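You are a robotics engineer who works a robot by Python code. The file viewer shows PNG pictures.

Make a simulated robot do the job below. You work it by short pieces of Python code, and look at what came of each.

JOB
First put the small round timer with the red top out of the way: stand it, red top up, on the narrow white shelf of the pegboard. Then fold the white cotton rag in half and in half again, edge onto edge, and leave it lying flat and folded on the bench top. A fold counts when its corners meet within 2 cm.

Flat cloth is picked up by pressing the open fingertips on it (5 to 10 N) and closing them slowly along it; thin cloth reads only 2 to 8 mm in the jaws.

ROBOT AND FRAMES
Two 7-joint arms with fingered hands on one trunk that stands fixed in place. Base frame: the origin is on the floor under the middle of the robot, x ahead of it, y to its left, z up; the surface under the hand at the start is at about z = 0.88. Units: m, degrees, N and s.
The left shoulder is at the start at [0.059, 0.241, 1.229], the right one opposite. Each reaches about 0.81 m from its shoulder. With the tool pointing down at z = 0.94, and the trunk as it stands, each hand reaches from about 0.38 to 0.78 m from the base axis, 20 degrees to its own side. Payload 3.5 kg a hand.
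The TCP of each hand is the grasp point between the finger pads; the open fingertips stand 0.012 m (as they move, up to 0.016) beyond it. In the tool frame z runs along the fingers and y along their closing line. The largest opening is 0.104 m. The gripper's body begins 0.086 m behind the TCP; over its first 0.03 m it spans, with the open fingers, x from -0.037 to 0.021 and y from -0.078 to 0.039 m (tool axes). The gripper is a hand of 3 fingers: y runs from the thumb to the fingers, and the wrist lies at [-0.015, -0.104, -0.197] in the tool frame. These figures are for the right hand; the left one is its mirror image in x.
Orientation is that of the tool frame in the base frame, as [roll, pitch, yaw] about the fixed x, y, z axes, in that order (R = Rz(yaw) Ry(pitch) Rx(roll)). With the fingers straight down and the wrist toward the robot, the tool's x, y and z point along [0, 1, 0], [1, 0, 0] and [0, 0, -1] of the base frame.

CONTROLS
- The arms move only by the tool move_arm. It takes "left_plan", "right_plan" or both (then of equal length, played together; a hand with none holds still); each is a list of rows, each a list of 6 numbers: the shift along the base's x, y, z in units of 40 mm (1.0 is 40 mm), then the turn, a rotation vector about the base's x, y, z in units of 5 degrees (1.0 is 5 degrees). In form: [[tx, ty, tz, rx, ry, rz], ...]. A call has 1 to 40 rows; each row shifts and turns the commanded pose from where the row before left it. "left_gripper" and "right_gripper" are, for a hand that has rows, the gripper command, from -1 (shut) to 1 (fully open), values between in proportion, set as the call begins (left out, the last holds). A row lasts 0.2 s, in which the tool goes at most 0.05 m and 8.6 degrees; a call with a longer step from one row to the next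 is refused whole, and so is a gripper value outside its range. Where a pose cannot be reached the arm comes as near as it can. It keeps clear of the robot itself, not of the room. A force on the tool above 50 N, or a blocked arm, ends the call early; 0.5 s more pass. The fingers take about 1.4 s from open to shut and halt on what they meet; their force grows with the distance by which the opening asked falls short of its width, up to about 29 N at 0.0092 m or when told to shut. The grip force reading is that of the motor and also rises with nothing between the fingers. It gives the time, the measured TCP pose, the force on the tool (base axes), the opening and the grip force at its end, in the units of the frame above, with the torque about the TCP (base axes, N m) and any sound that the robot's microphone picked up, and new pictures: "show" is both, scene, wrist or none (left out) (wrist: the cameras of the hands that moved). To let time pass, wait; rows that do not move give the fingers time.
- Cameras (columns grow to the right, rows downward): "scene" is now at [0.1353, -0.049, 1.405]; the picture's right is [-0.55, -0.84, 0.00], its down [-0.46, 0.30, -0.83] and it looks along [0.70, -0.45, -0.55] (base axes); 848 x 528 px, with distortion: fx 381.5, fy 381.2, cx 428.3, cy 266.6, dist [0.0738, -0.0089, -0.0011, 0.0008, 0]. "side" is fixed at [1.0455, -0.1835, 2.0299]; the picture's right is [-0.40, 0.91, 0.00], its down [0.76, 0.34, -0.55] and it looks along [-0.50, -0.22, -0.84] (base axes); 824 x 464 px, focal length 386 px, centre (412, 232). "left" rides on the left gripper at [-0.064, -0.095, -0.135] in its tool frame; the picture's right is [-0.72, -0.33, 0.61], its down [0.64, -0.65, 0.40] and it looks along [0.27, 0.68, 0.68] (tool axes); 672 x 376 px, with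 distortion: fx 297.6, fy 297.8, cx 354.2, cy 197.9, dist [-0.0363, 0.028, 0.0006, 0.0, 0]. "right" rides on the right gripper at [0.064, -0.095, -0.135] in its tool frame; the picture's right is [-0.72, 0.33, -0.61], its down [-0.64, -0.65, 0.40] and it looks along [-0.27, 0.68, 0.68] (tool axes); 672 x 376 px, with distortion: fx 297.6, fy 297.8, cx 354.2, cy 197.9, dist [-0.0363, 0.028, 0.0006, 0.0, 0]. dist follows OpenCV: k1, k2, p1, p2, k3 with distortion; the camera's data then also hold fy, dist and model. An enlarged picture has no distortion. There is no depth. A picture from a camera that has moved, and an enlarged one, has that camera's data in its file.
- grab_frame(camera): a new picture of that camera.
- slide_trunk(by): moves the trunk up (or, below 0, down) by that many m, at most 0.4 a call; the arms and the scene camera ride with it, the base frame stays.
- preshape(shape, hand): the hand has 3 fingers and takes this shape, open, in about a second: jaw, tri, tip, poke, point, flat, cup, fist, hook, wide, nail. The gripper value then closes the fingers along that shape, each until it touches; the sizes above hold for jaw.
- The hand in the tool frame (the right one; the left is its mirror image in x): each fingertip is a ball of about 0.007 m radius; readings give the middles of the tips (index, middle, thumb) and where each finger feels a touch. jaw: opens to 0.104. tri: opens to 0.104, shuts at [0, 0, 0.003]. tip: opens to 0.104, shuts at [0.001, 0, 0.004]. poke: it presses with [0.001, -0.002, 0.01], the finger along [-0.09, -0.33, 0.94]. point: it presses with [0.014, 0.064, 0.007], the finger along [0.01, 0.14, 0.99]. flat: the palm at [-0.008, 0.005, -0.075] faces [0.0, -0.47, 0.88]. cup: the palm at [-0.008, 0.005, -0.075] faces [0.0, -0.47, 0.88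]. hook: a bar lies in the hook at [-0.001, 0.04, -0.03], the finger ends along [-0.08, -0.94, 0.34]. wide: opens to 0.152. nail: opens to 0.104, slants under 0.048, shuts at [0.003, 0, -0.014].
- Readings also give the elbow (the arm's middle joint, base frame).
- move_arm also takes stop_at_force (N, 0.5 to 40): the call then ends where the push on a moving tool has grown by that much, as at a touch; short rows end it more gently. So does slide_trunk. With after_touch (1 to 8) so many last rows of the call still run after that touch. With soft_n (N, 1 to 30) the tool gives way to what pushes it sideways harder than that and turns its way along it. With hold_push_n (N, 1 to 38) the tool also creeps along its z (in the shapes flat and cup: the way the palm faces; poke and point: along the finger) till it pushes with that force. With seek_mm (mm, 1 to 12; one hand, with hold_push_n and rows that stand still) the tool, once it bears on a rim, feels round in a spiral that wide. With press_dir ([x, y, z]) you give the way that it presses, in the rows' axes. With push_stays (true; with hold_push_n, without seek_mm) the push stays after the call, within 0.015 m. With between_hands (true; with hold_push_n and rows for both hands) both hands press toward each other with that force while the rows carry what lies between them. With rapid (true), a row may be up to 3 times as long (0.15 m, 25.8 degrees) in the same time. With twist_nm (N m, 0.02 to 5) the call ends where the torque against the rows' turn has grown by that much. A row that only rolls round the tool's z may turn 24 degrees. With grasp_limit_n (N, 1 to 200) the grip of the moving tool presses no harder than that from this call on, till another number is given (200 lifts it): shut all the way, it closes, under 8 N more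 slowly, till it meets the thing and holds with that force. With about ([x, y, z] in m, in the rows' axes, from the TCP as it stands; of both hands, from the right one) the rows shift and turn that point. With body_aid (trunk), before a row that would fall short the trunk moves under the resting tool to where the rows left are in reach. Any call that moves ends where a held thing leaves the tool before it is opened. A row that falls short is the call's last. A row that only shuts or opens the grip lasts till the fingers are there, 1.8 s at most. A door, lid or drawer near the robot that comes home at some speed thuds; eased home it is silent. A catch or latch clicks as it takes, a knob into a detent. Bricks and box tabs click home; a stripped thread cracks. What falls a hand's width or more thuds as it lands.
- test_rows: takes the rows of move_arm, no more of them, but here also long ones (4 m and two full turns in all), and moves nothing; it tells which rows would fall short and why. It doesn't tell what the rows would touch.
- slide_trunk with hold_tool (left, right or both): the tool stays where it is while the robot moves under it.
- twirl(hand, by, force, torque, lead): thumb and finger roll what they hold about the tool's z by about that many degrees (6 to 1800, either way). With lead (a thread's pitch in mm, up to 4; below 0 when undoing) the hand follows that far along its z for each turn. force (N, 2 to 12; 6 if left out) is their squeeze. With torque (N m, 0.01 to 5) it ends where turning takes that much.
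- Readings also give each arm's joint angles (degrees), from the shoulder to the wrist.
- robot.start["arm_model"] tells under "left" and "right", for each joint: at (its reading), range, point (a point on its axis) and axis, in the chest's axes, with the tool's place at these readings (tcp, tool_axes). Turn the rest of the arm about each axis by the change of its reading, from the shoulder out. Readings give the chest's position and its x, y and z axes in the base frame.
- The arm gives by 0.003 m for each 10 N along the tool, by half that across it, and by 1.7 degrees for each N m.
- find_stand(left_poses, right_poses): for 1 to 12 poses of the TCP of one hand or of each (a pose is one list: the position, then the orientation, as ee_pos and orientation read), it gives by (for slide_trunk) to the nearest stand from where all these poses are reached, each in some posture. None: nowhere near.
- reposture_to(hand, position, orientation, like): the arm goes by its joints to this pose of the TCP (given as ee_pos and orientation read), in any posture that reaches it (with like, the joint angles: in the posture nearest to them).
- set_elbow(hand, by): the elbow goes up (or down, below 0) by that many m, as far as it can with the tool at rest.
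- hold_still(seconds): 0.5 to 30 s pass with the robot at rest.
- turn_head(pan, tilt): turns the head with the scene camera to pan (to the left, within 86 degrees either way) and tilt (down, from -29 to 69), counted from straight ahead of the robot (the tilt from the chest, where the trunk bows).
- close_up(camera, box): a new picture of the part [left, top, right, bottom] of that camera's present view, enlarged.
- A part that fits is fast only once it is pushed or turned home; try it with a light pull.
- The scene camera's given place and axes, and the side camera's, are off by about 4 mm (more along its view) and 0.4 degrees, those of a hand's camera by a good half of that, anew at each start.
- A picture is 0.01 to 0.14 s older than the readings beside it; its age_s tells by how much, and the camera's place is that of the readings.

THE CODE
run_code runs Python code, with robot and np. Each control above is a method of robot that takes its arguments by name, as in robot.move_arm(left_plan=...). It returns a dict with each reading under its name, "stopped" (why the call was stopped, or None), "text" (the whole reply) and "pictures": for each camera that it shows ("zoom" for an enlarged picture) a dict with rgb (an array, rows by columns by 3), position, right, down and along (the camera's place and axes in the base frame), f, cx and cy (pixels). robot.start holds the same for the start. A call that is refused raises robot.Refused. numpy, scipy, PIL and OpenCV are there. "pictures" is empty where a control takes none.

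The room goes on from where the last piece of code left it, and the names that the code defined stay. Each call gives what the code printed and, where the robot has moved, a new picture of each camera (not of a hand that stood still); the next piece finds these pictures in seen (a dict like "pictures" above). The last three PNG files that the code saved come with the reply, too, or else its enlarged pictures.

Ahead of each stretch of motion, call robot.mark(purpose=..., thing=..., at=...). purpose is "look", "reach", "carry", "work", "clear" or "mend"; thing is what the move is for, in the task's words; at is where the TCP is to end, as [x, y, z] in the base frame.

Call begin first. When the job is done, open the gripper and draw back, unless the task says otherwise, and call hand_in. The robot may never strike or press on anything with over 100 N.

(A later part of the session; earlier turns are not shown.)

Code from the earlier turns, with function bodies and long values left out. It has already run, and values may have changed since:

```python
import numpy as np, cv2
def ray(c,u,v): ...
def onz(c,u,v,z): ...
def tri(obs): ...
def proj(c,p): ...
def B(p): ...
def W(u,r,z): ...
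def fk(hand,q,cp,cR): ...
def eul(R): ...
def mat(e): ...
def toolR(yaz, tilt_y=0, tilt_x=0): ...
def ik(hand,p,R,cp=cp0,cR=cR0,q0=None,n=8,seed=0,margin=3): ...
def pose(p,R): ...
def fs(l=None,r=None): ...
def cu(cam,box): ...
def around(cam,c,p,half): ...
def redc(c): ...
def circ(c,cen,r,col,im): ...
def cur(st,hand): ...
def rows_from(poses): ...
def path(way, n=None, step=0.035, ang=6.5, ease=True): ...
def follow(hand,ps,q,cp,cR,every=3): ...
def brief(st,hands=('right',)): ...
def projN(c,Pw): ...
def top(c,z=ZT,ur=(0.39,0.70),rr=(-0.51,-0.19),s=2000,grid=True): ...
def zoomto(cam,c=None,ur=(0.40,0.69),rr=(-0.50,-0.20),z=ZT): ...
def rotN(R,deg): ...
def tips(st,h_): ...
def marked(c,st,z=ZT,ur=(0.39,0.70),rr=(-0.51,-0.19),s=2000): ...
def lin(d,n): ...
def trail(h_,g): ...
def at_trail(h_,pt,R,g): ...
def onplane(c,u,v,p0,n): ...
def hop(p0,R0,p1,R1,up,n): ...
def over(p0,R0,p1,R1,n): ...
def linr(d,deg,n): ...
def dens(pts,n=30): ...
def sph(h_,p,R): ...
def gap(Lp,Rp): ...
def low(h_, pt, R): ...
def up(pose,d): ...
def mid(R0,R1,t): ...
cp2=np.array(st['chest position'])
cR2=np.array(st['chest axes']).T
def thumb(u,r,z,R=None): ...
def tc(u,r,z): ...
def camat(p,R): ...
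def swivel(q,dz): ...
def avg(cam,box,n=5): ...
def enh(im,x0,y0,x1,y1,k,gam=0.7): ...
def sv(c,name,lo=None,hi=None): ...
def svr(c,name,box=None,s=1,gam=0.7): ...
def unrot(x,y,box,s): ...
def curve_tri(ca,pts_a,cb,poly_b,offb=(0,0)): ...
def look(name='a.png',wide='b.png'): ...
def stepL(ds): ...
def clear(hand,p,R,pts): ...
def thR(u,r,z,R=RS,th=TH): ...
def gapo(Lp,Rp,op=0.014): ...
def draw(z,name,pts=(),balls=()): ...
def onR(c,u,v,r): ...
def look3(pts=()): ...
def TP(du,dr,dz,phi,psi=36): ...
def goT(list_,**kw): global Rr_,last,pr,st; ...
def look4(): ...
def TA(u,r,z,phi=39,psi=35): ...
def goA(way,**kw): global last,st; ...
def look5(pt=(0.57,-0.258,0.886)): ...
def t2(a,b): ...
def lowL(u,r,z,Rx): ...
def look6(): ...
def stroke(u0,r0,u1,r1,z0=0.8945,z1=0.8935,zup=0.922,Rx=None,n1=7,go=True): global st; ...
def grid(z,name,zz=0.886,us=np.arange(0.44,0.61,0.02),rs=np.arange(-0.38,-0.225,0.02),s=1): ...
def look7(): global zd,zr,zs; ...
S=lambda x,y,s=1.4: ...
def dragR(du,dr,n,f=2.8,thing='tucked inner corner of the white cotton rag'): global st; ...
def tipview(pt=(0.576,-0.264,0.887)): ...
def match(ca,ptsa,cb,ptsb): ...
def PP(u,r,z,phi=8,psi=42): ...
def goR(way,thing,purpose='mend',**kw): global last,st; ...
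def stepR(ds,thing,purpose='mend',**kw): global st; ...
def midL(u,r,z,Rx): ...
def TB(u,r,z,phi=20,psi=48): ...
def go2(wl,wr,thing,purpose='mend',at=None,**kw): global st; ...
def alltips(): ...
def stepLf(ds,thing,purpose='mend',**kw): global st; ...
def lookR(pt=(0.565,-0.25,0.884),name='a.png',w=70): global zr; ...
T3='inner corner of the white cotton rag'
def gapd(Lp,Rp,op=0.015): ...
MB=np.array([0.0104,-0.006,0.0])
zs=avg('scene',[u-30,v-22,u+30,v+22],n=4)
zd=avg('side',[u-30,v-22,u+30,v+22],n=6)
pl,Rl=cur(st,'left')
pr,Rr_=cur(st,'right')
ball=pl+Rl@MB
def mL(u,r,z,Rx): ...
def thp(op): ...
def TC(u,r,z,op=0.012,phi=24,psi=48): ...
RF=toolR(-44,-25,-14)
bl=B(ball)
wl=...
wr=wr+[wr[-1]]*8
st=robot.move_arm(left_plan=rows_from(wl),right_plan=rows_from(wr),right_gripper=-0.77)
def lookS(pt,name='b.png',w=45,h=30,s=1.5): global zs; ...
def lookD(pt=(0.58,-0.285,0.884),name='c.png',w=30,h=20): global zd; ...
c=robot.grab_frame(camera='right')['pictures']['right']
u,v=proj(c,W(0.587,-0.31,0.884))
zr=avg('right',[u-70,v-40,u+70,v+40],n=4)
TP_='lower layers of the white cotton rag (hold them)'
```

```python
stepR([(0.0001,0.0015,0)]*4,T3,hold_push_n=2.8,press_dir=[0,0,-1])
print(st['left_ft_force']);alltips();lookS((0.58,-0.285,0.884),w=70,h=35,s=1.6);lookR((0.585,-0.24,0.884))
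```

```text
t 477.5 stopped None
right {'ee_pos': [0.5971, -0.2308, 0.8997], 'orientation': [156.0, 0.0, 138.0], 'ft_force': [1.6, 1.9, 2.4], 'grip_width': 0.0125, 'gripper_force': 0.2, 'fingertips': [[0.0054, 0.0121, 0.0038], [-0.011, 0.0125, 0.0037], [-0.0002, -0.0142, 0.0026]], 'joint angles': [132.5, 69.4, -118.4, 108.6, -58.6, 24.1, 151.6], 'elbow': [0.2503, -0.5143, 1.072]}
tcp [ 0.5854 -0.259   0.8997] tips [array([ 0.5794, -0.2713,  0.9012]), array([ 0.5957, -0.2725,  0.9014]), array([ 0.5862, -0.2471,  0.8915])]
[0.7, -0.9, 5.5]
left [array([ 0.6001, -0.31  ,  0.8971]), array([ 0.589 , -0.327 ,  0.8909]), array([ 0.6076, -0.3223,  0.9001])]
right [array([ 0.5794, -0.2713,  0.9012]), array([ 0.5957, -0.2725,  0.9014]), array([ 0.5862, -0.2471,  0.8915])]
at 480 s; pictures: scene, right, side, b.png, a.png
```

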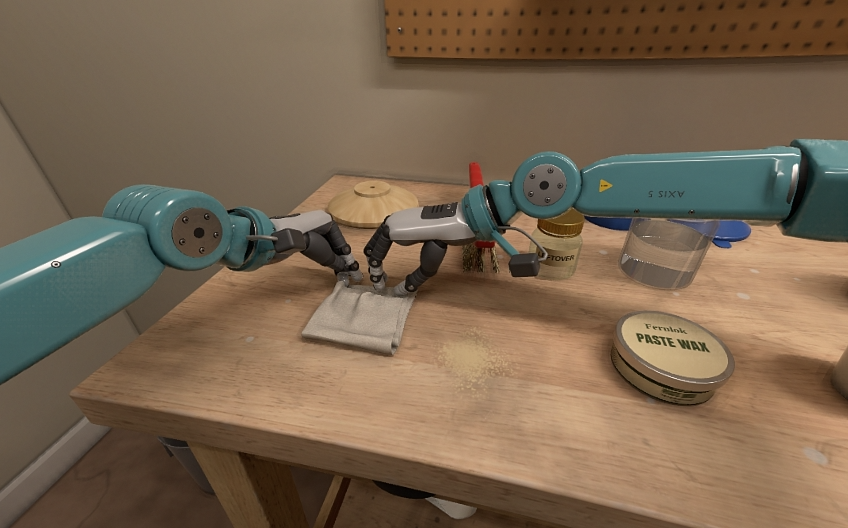

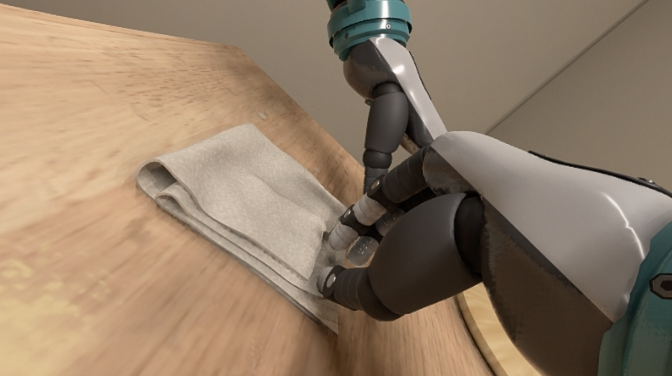

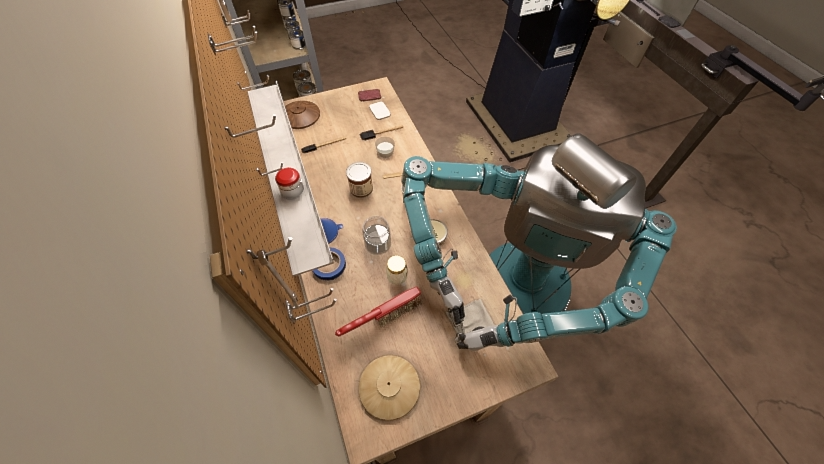

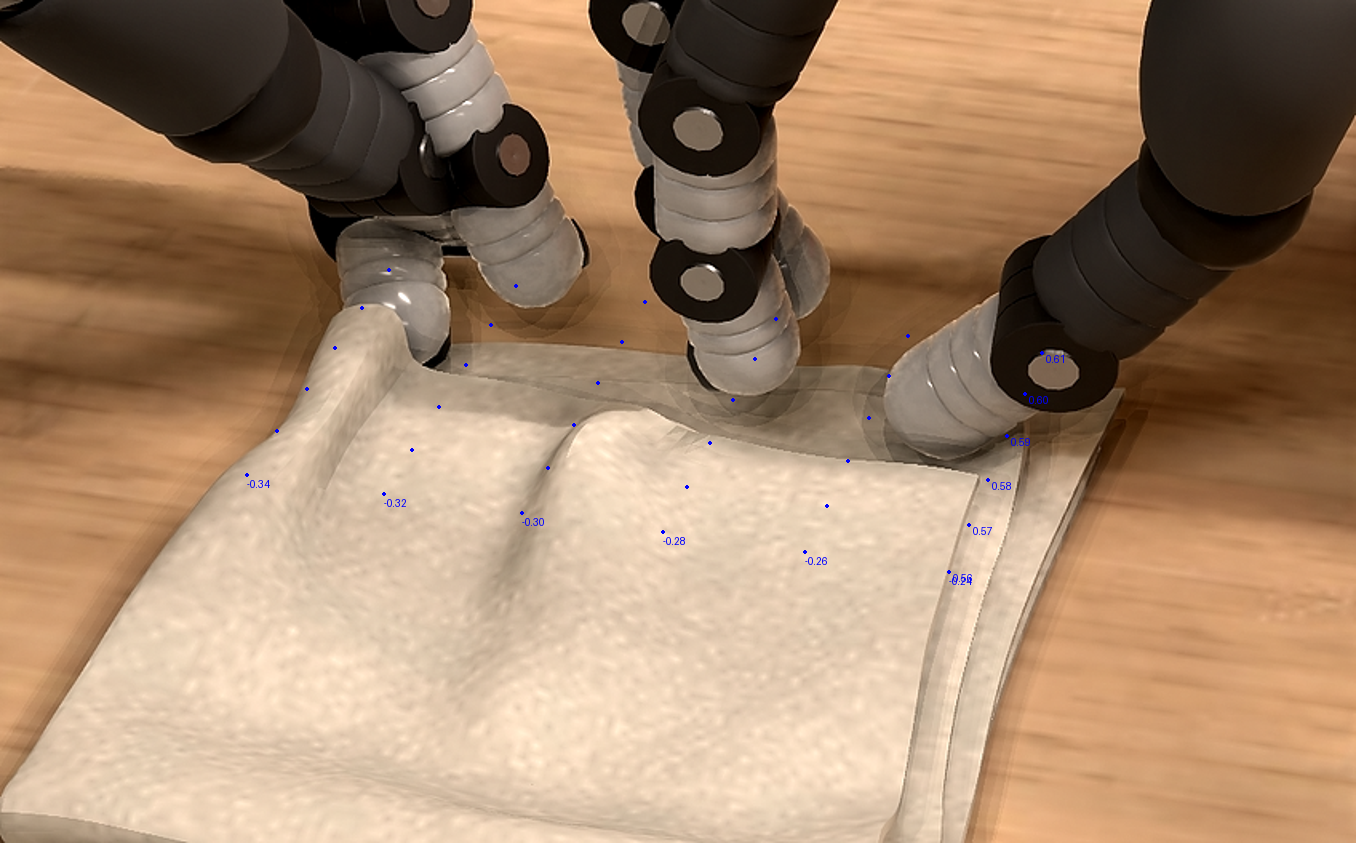

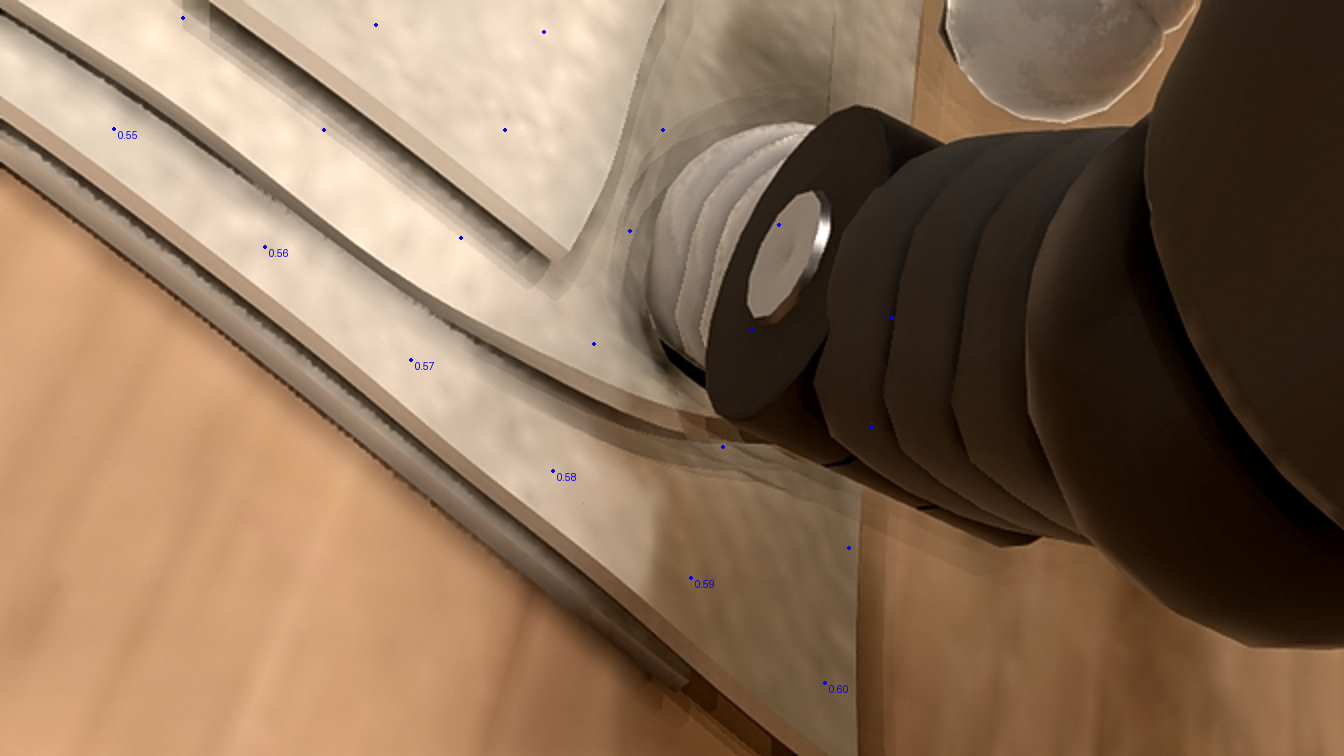

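```python
stepR([(0.0002,0.00125,0)]*4,T3,hold_push_n=2.8,press_dir=[0,0,-1])
print(st['left_ft_force']);alltips();lookS((0.58,-0.285,0.884),w=70,h=35,s=1.6);lookR((0.585,-0.24,0.884))
```

```text
t 481.1 stopped None
right {'ee_pos': [0.5937, -0.2357, 0.9], 'orientation': [156.0, 0.0, 138.0], 'ft_force': [0.9, 0.9, 2.1], 'grip_width': 0.0118, 'gripper_force': 0.0, 'fingertips': [[0.0054, 0.0121, 0.0038], [-0.011, 0.0125, 0.0037], [-0.0002, -0.0142, 0.0026]], 'joint angles': [132.6, 70.4, -118.2, 109.0, -58.5, 24.7, 151.0], 'elbow': [0.246, -0.5172, 1.0685]}
tcp [ 0.5865 -0.2531  0.9   ] tips [array([ 0.5804, -0.2654,  0.9015]), array([ 0.5968, -0.2666,  0.9017]), array([ 0.5873, -0.2413,  0.8918])]
[0.6, -0.8, 4.2]
left [array([ 0.6001, -0.31  ,  0.8971]), array([ 0.589 , -0.327 ,  0.8909]), array([ 0.6076, -0.3223,  0.9001])]
right [array([ 0.5804, -0.2654,  0.9015]), array([ 0.5968, -0.2666,  0.9017]), array([ 0.5873, -0.2413,  0.8918])]
at 483 s; pictures: scene, right, side, b.png, a.png
```

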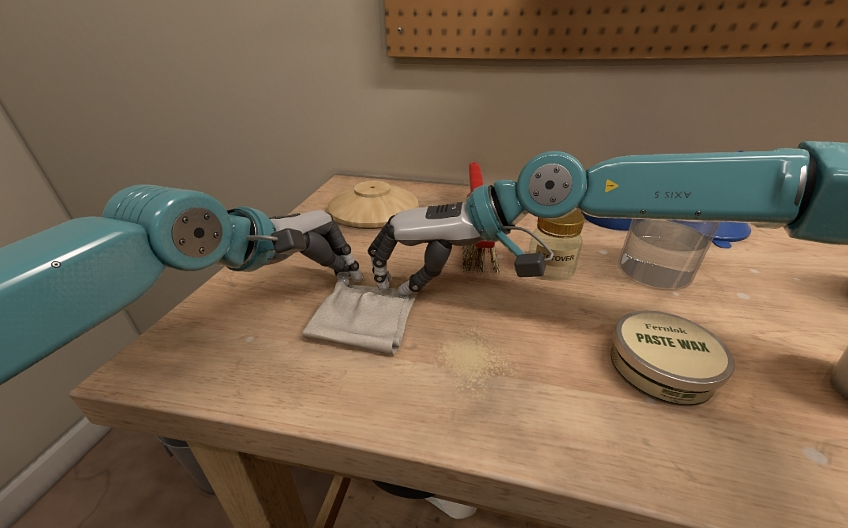

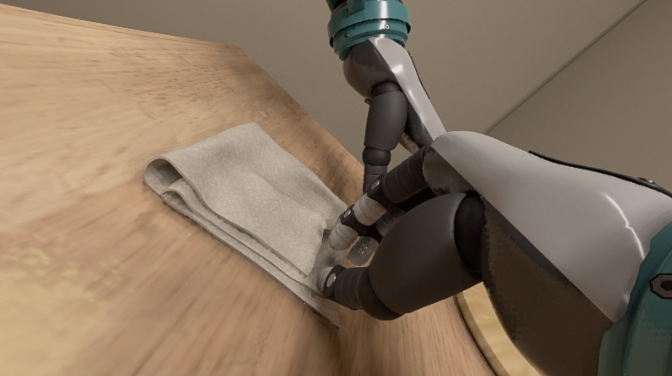

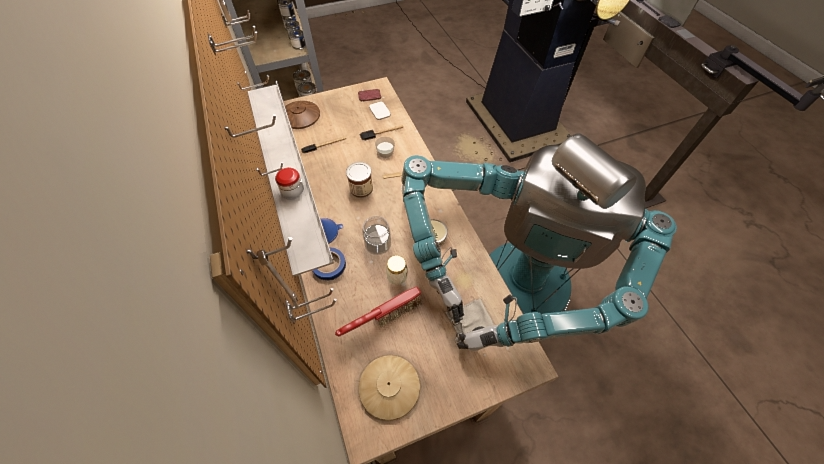

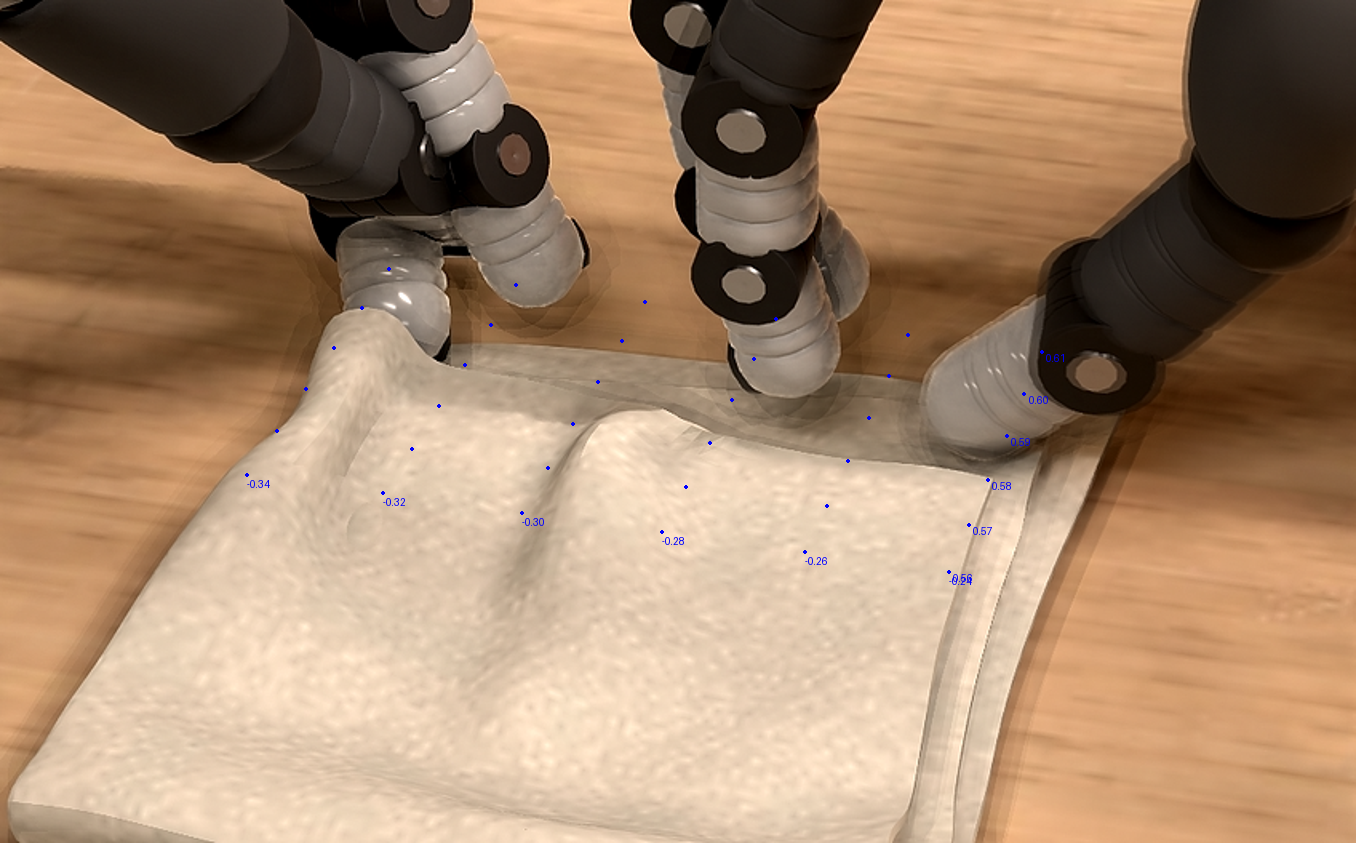

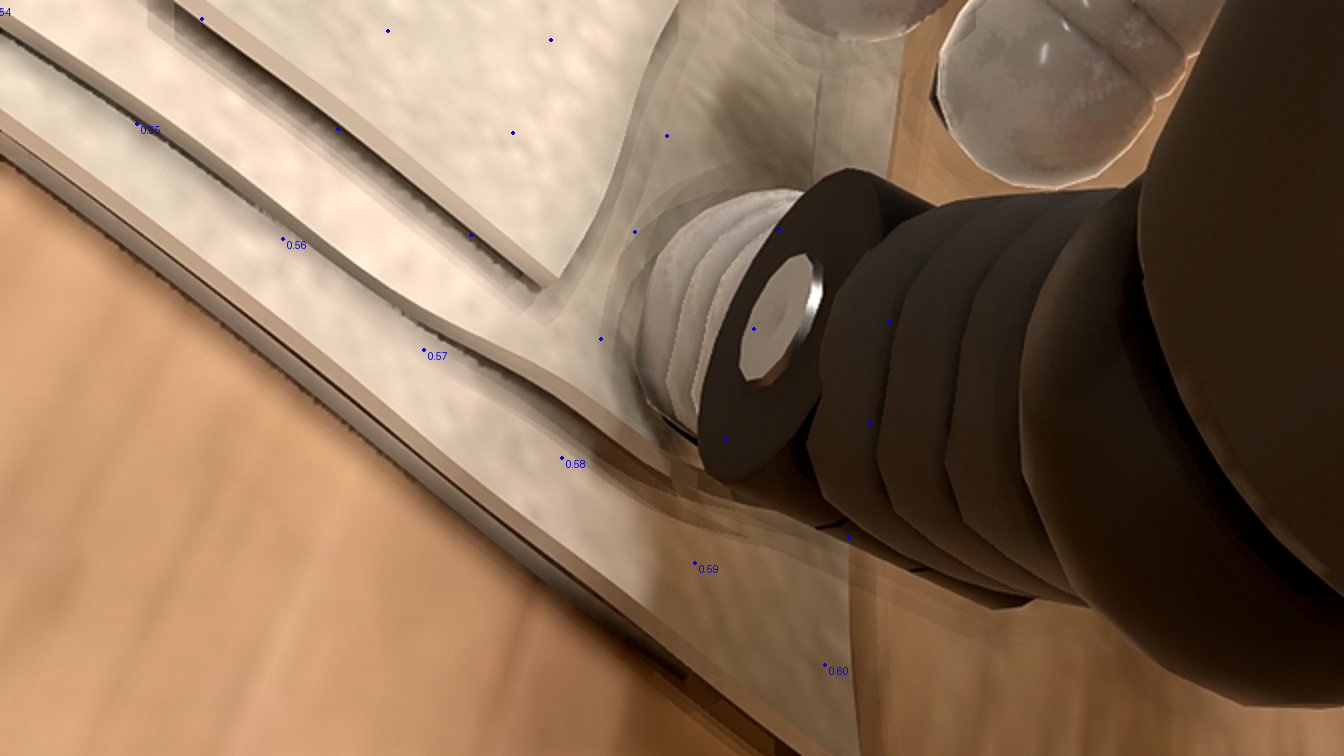

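```python
lookS((0.588,-0.32,0.884),w=32,h=18,s=1.5)
c=robot.grab_frame(camera='left')['pictures']['left'];u,v=proj(c,W(0.588,-0.315,0.884))
zl=avg('left',[u-50,v-28,u+50,v+28],n=4);grid(zl,'a.png',zz=0.8825,us=np.arange(0.56,0.615,0.01),rs=np.arange(-0.34,-0.265,0.02),s=2)
lookD((0.59,-0.30,0.884))
print(gapd(cur(st,'left'),cur(st,'right'),0.009))
```

```text
(0.0277, (0, 7))
at 489 s; pictures: b.png, a.png, c.png
```

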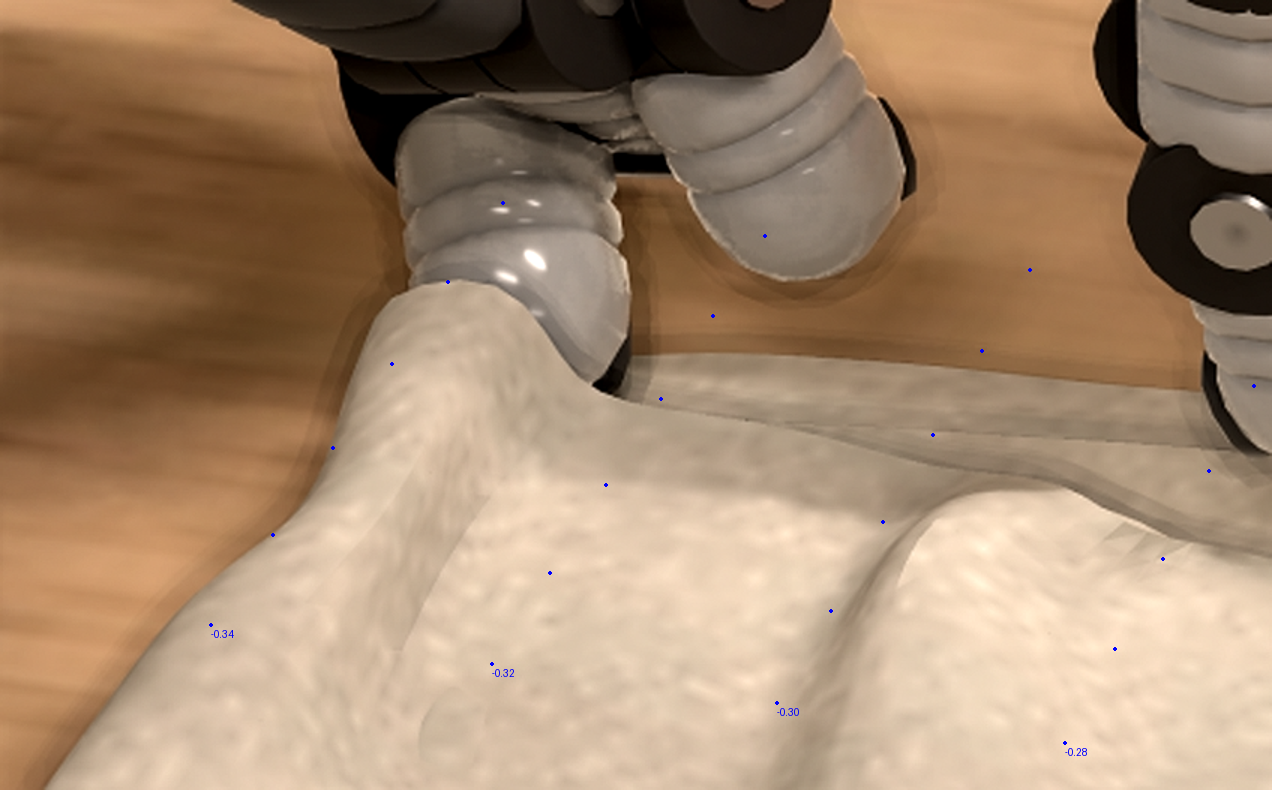

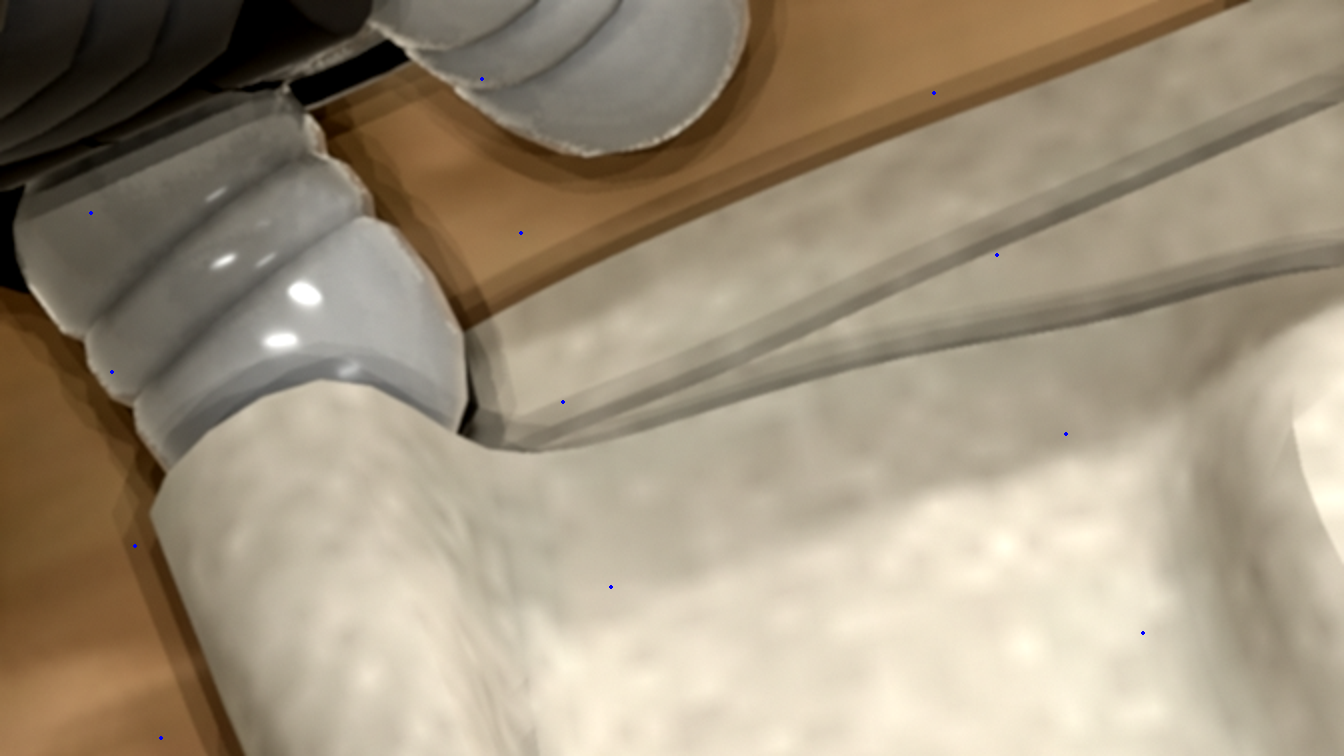

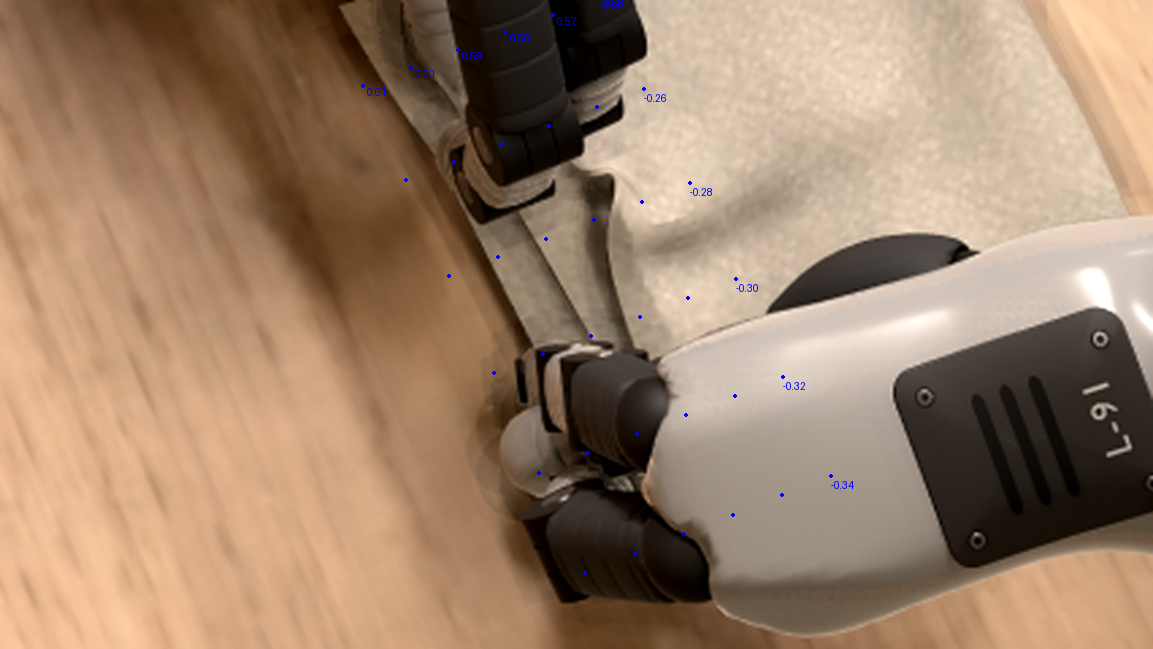

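```python
pl,Rl=cur(st,'left');pr,Rr_=cur(st,'right')
Lp=(pl+W(0.0055,0.017,0),Rl);print(gapd(Lp,(pr,Rr_),0.009),gapd(Lp,(pr+W(-0.019,-0.006,0.002),Rr_),0.009))
stepLf([(0.002,0,0.004),(0.003,0.001,0.003),(0.0015,0.006,0.001),(0,0.007,0),(-0.001,0.003,-0.002),(0,0,-0.003),(0,0,-0.002)],TP_)
stepLf([(0,0,0)]*5,TP_,hold_push_n=5,press_dir=[0,0,-1],push_stays=True)
lookS((0.58,-0.285,0.884),w=70,h=35,s=1.6)
c=robot.grab_frame(camera='left')['pictures']['left'];u,v=proj(c,W(0.588,-0.315,0.884))
zl=avg('left',[u-50,v-28,u+50,v+28],n=4);grid(zl,'a.png',zz=0.8825,us=np.arange(0.56,0.615,0.01),rs=np.arange(-0.34,-0.265,0.02),s=2)
```

```text
(0.0158, (0, 7)) (0.011, (14, 1))
t 490.9 stopped None
left {'ee_pos': [0.6391, -0.2112, 0.8953], 'orientation': [165.8, 25.0, 46.3], 'ft_force': [0.1, 0.1, 1.7], 'grip_width': 0.0, 'gripper_force': 8.2, 'fingertips': [[-0.0071, 0.0011, 0.0037], [0.0104, -0.0071, 0.0006], [0.0023, 0.012, -0.0019]], 'joint angles': [106.0, -6.5, -83.9, 53.6, 88.5, -38.7, 26.6], 'elbow': [0.4254, 0.1786, 1.0243]}
left [array([ 0.6034, -0.2948,  0.8953]), array([ 0.5943, -0.3109,  0.8888]), array([ 0.6123, -0.3069,  0.8987])]
right [array([ 0.5806, -0.2653,  0.9016]), array([ 0.5969, -0.2665,  0.9018]), array([ 0.5874, -0.2411,  0.8919])]
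t 492.4 stopped None
left {'ee_pos': [0.639, -0.2112, 0.895], 'orientation': [165.8, 25.0, 46.3], 'ft_force': [0.9, 0.0, 4.2], 'mean force': [0.96, -0.61, 4.23], 'grip_width': 0.0, 'gripper_force': 7.5, 'fingertips': [[-0.0071, 0.0011, 0.0037], [0.0104, -0.0071, 0.0006], [0.0023, 0.012, -0.0019]], 'joint angles': [105.9, -6.5, -83.9, 53.6, 88.4, -38.7, 26.6], 'elbow': [0.4254, 0.1786, 1.0243]}
left [array([ 0.6033, -0.2947,  0.895 ]), array([ 0.5943, -0.3108,  0.8885]), array([ 0.6123, -0.3069,  0.8984])]
right [array([ 0.5806, -0.2652,  0.9015]), array([ 0.5969, -0.2663,  0.9018]), array([ 0.5874, -0.241 ,  0.892 ])]
at 495 s; pictures: scene, left, side, b.png, a.png
```

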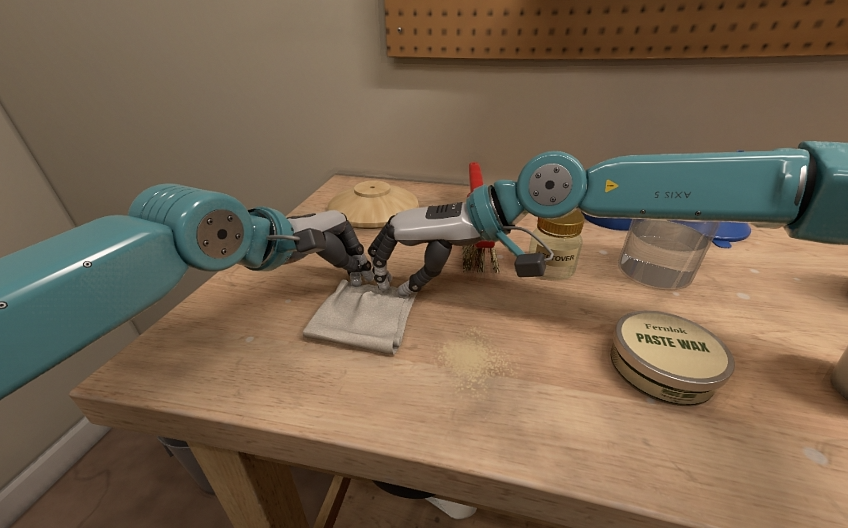

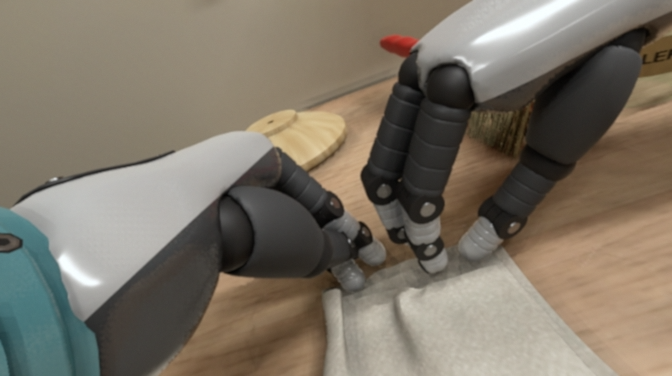

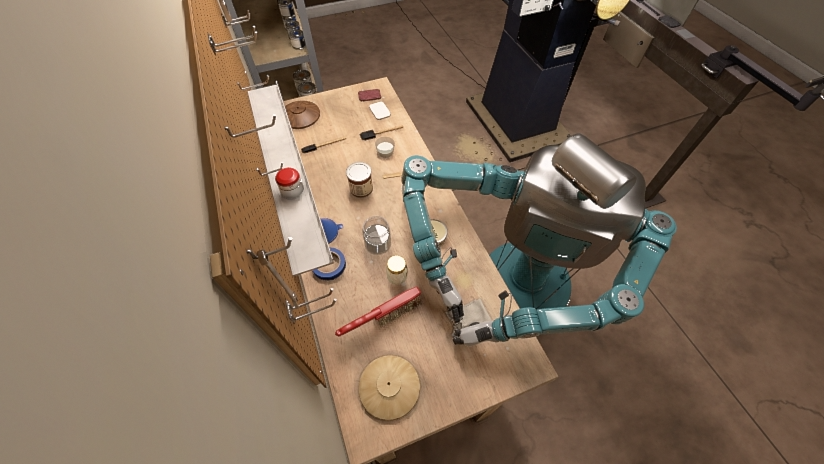

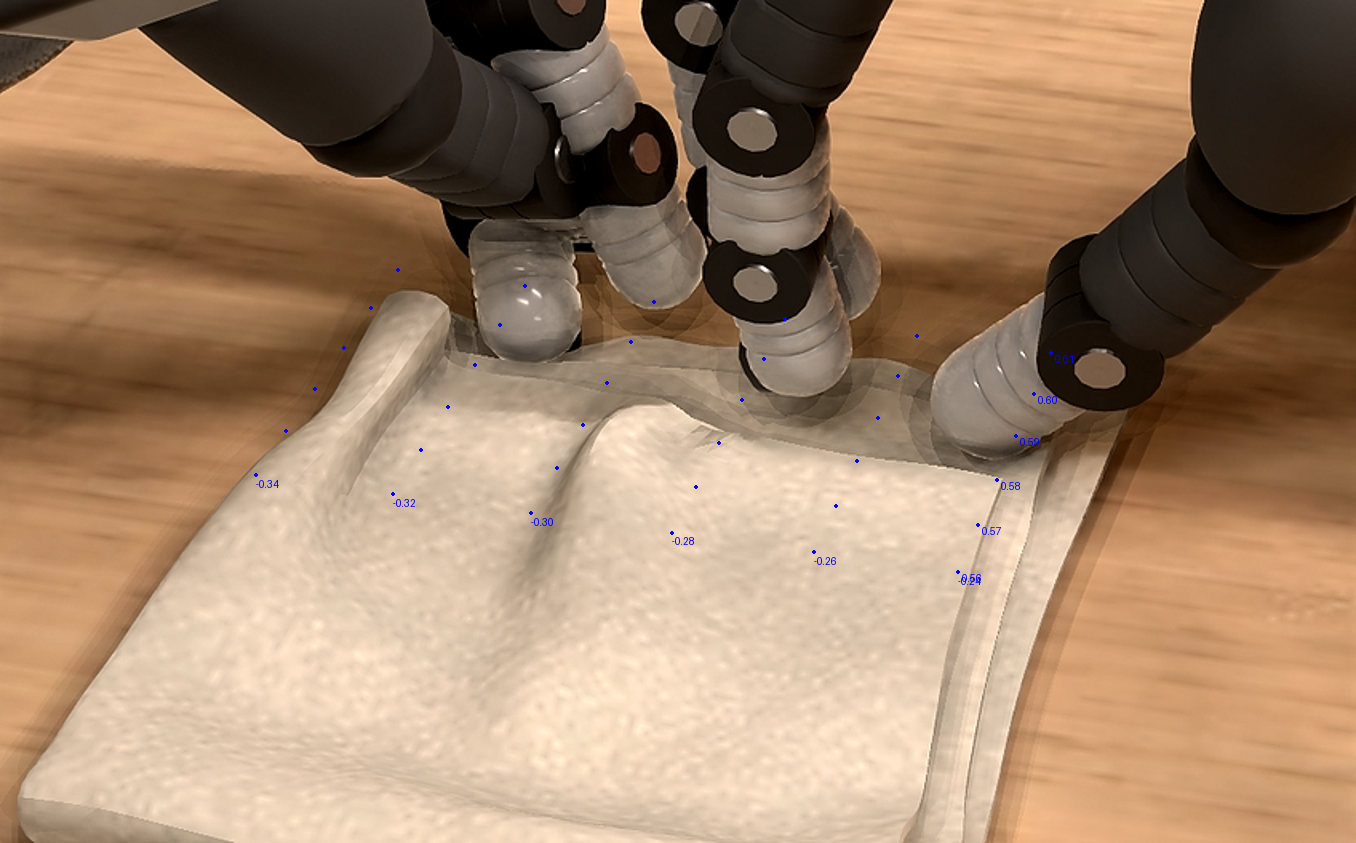

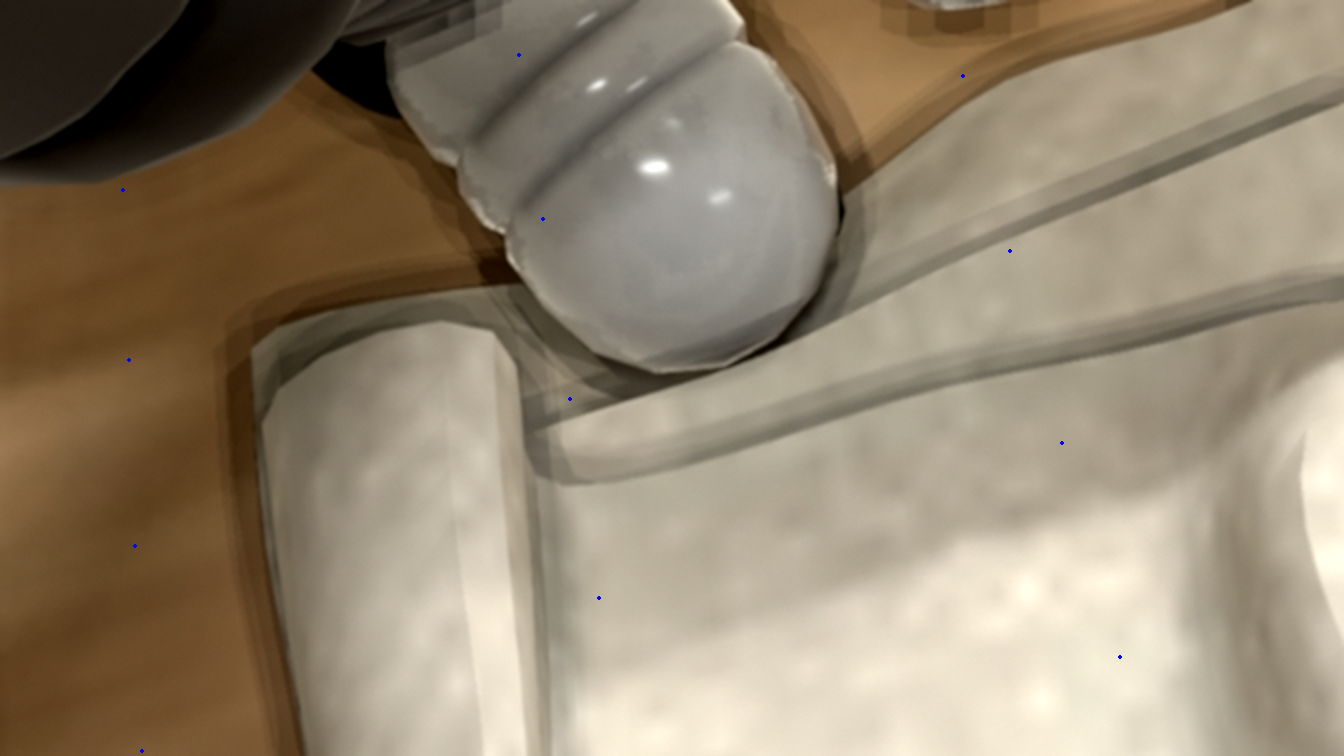

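```python
stepR([(0.0002,0.0015,0)]*4,T3,hold_push_n=3.0,press_dir=[0,0,-1])
print(st['left_ft_force']);alltips();lookS((0.58,-0.285,0.884),w=70,h=35,s=1.6);lookR((0.585,-0.24,0.884))
```

```text
t 496.3 stopped None
right {'ee_pos': [0.5905, -0.2392, 0.8996], 'orientation': [156.1, 0.0, 137.9], 'ft_force': [1.4, 1.9, 2.7], 'grip_width': 0.0125, 'gripper_force': 0.0, 'fingertips': [[0.0054, 0.0121, 0.0038], [-0.011, 0.0125, 0.0037], [0.0004, -0.0129, 0.0032]], 'joint angles': [132.6, 71.6, -118.0, 109.4, -58.3, 25.3, 150.2], 'elbow': [0.2465, -0.5193, 1.0637]}
tcp [ 0.5867 -0.2484  0.8996] tips [array([ 0.5807, -0.2607,  0.901 ]), array([ 0.597 , -0.2619,  0.9013]), array([ 0.5868, -0.2379,  0.8914])]
[0.3, -1.3, 4.2]
left [array([ 0.6033, -0.2946,  0.8949]), array([ 0.5942, -0.3106,  0.8884]), array([ 0.6123, -0.3067,  0.8982])]
right [array([ 0.5807, -0.2607,  0.901 ]), array([ 0.597 , -0.2619,  0.9013]), array([ 0.5868, -0.2379,  0.8914])]
at 499 s; pictures: scene, right, side, b.png, a.png
```

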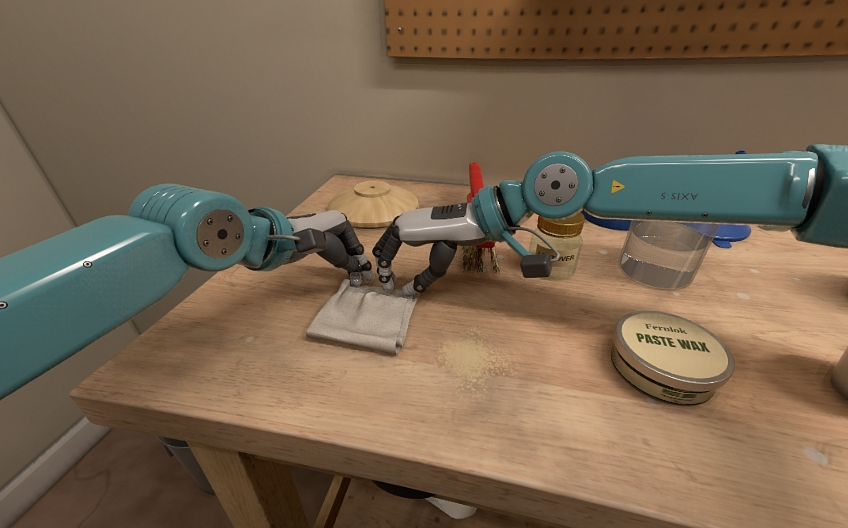

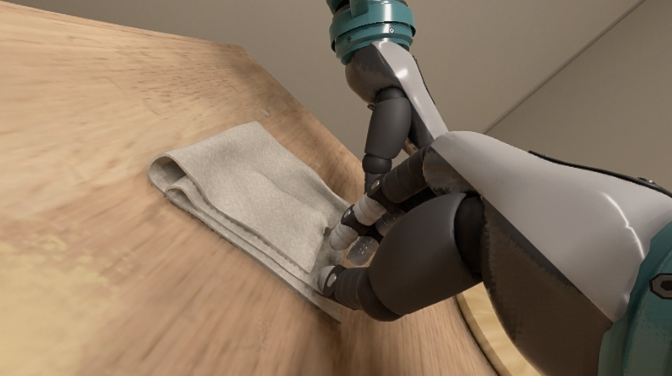

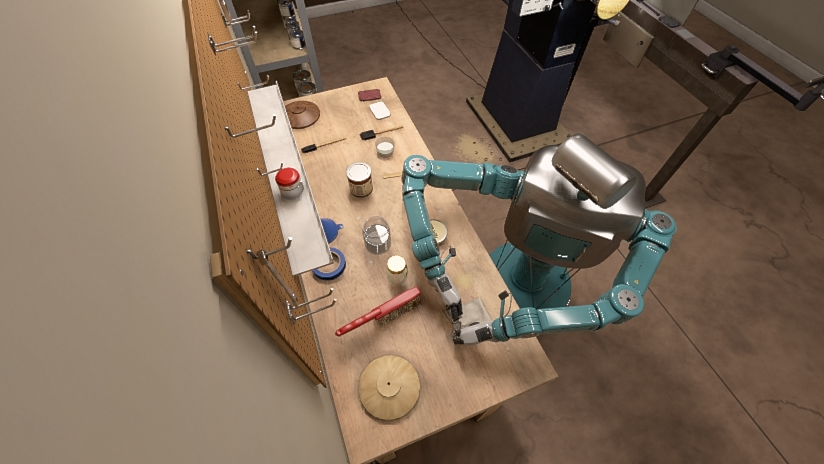

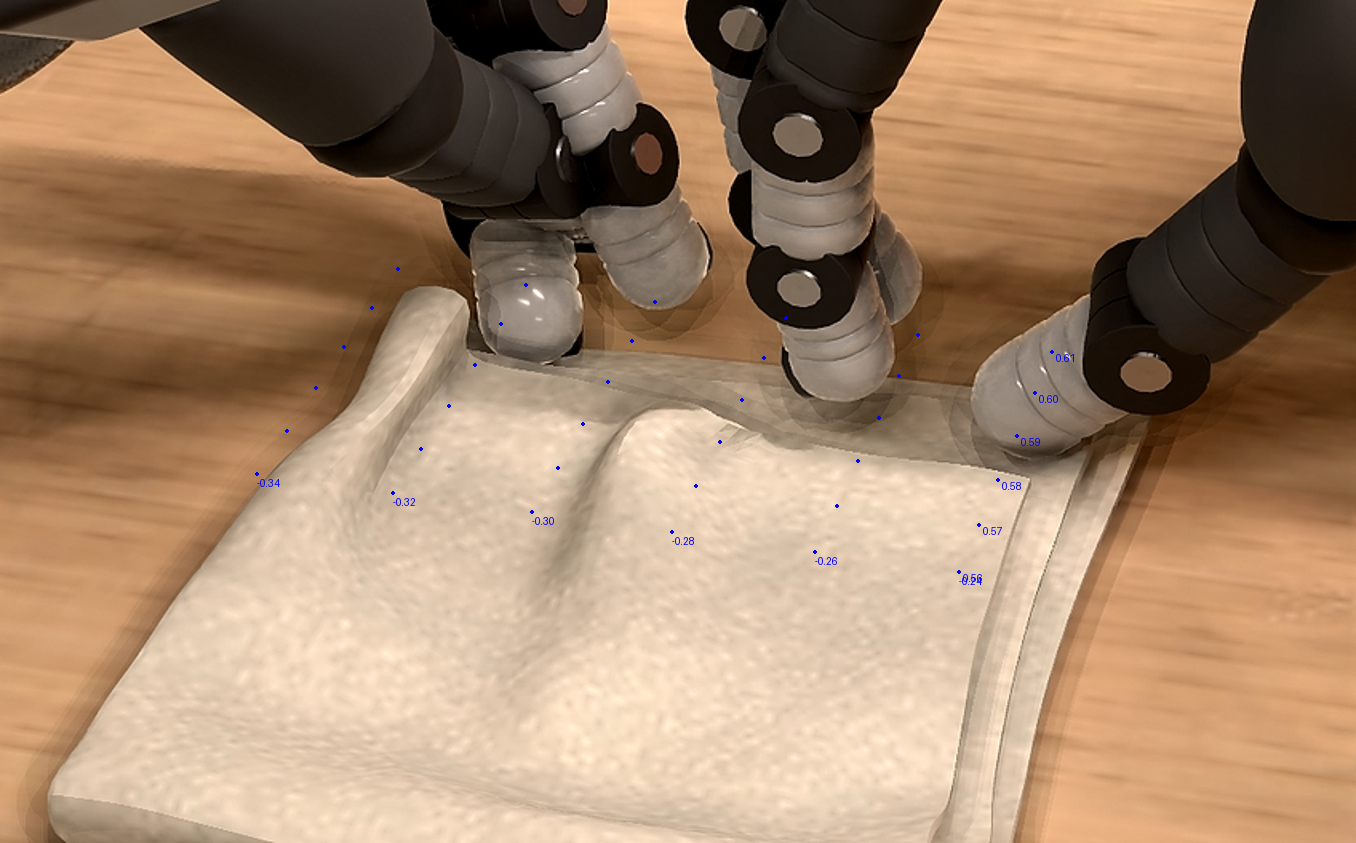

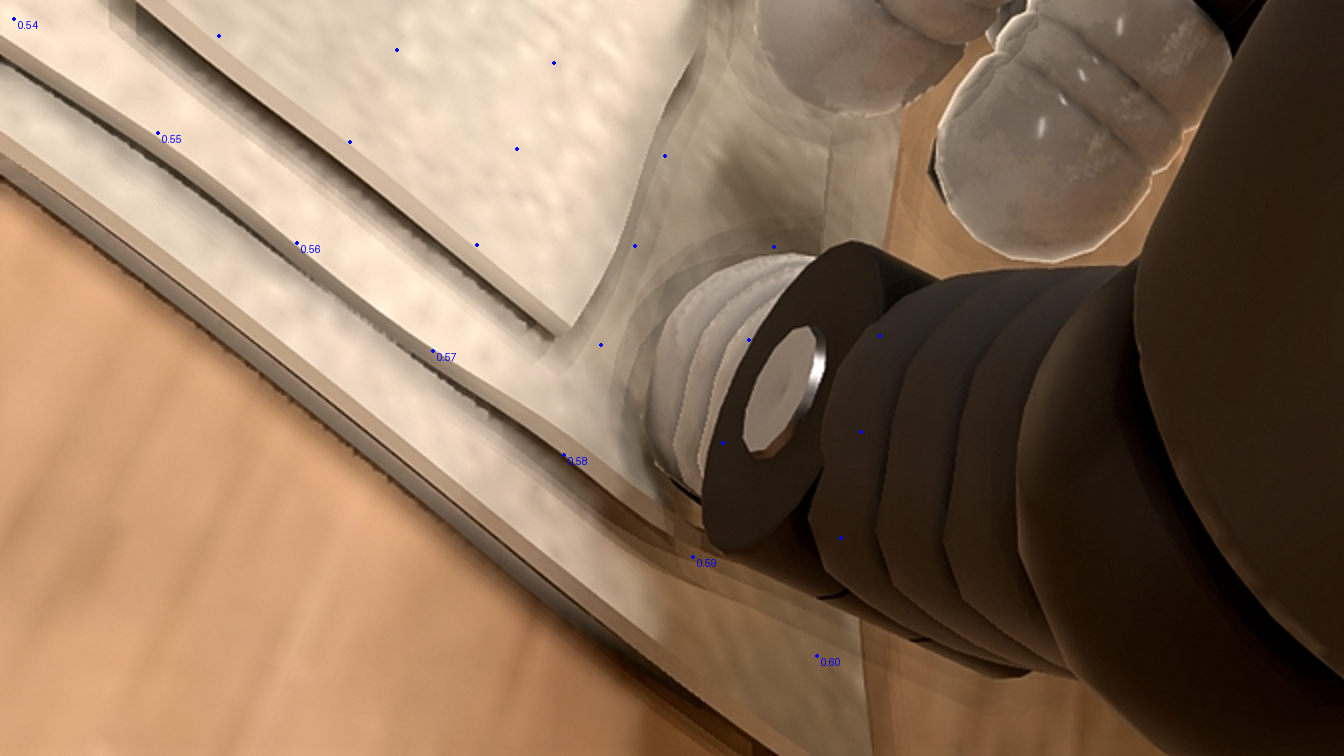

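```python
stepR([(0.0002,0.0015,0)]*3,T3,hold_push_n=3.0,press_dir=[0,0,-1])
print(st['left_ft_force']);alltips();lookS((0.58,-0.285,0.884),w=70,h=35,s=1.6);lookR((0.585,-0.24,0.884))
```

```text
t 499.9 stopped None
right {'ee_pos': [0.5879, -0.2442, 0.8989], 'orientation': [156.1, 0.0, 137.9], 'ft_force': [1.3, 1.0, 2.5], 'grip_width': 0.0109, 'gripper_force': 0.0, 'fingertips': [[0.0054, 0.0121, 0.0038], [-0.011, 0.0125, 0.0037], [0.0002, -0.0135, 0.0032]], 'joint angles': [132.7, 72.4, -117.8, 109.7, -58.1, 25.9, 149.8], 'elbow': [0.2401, -0.5183, 1.0621]}
tcp [ 0.5884 -0.243   0.8989] tips [array([ 0.5824, -0.2553,  0.9003]), array([ 0.5987, -0.2565,  0.9006]), array([ 0.5887, -0.232 ,  0.8905])]
[-0.6, -1.5, 4.3]
left [array([ 0.6032, -0.2945,  0.8949]), array([ 0.5942, -0.3106,  0.8884]), array([ 0.6122, -0.3066,  0.8983])]
right [array([ 0.5824, -0.2553,  0.9003]), array([ 0.5987, -0.2565,  0.9006]), array([ 0.5887, -0.232 ,  0.8905])]
at 502 s; pictures: scene, right, side, b.png, a.png
```

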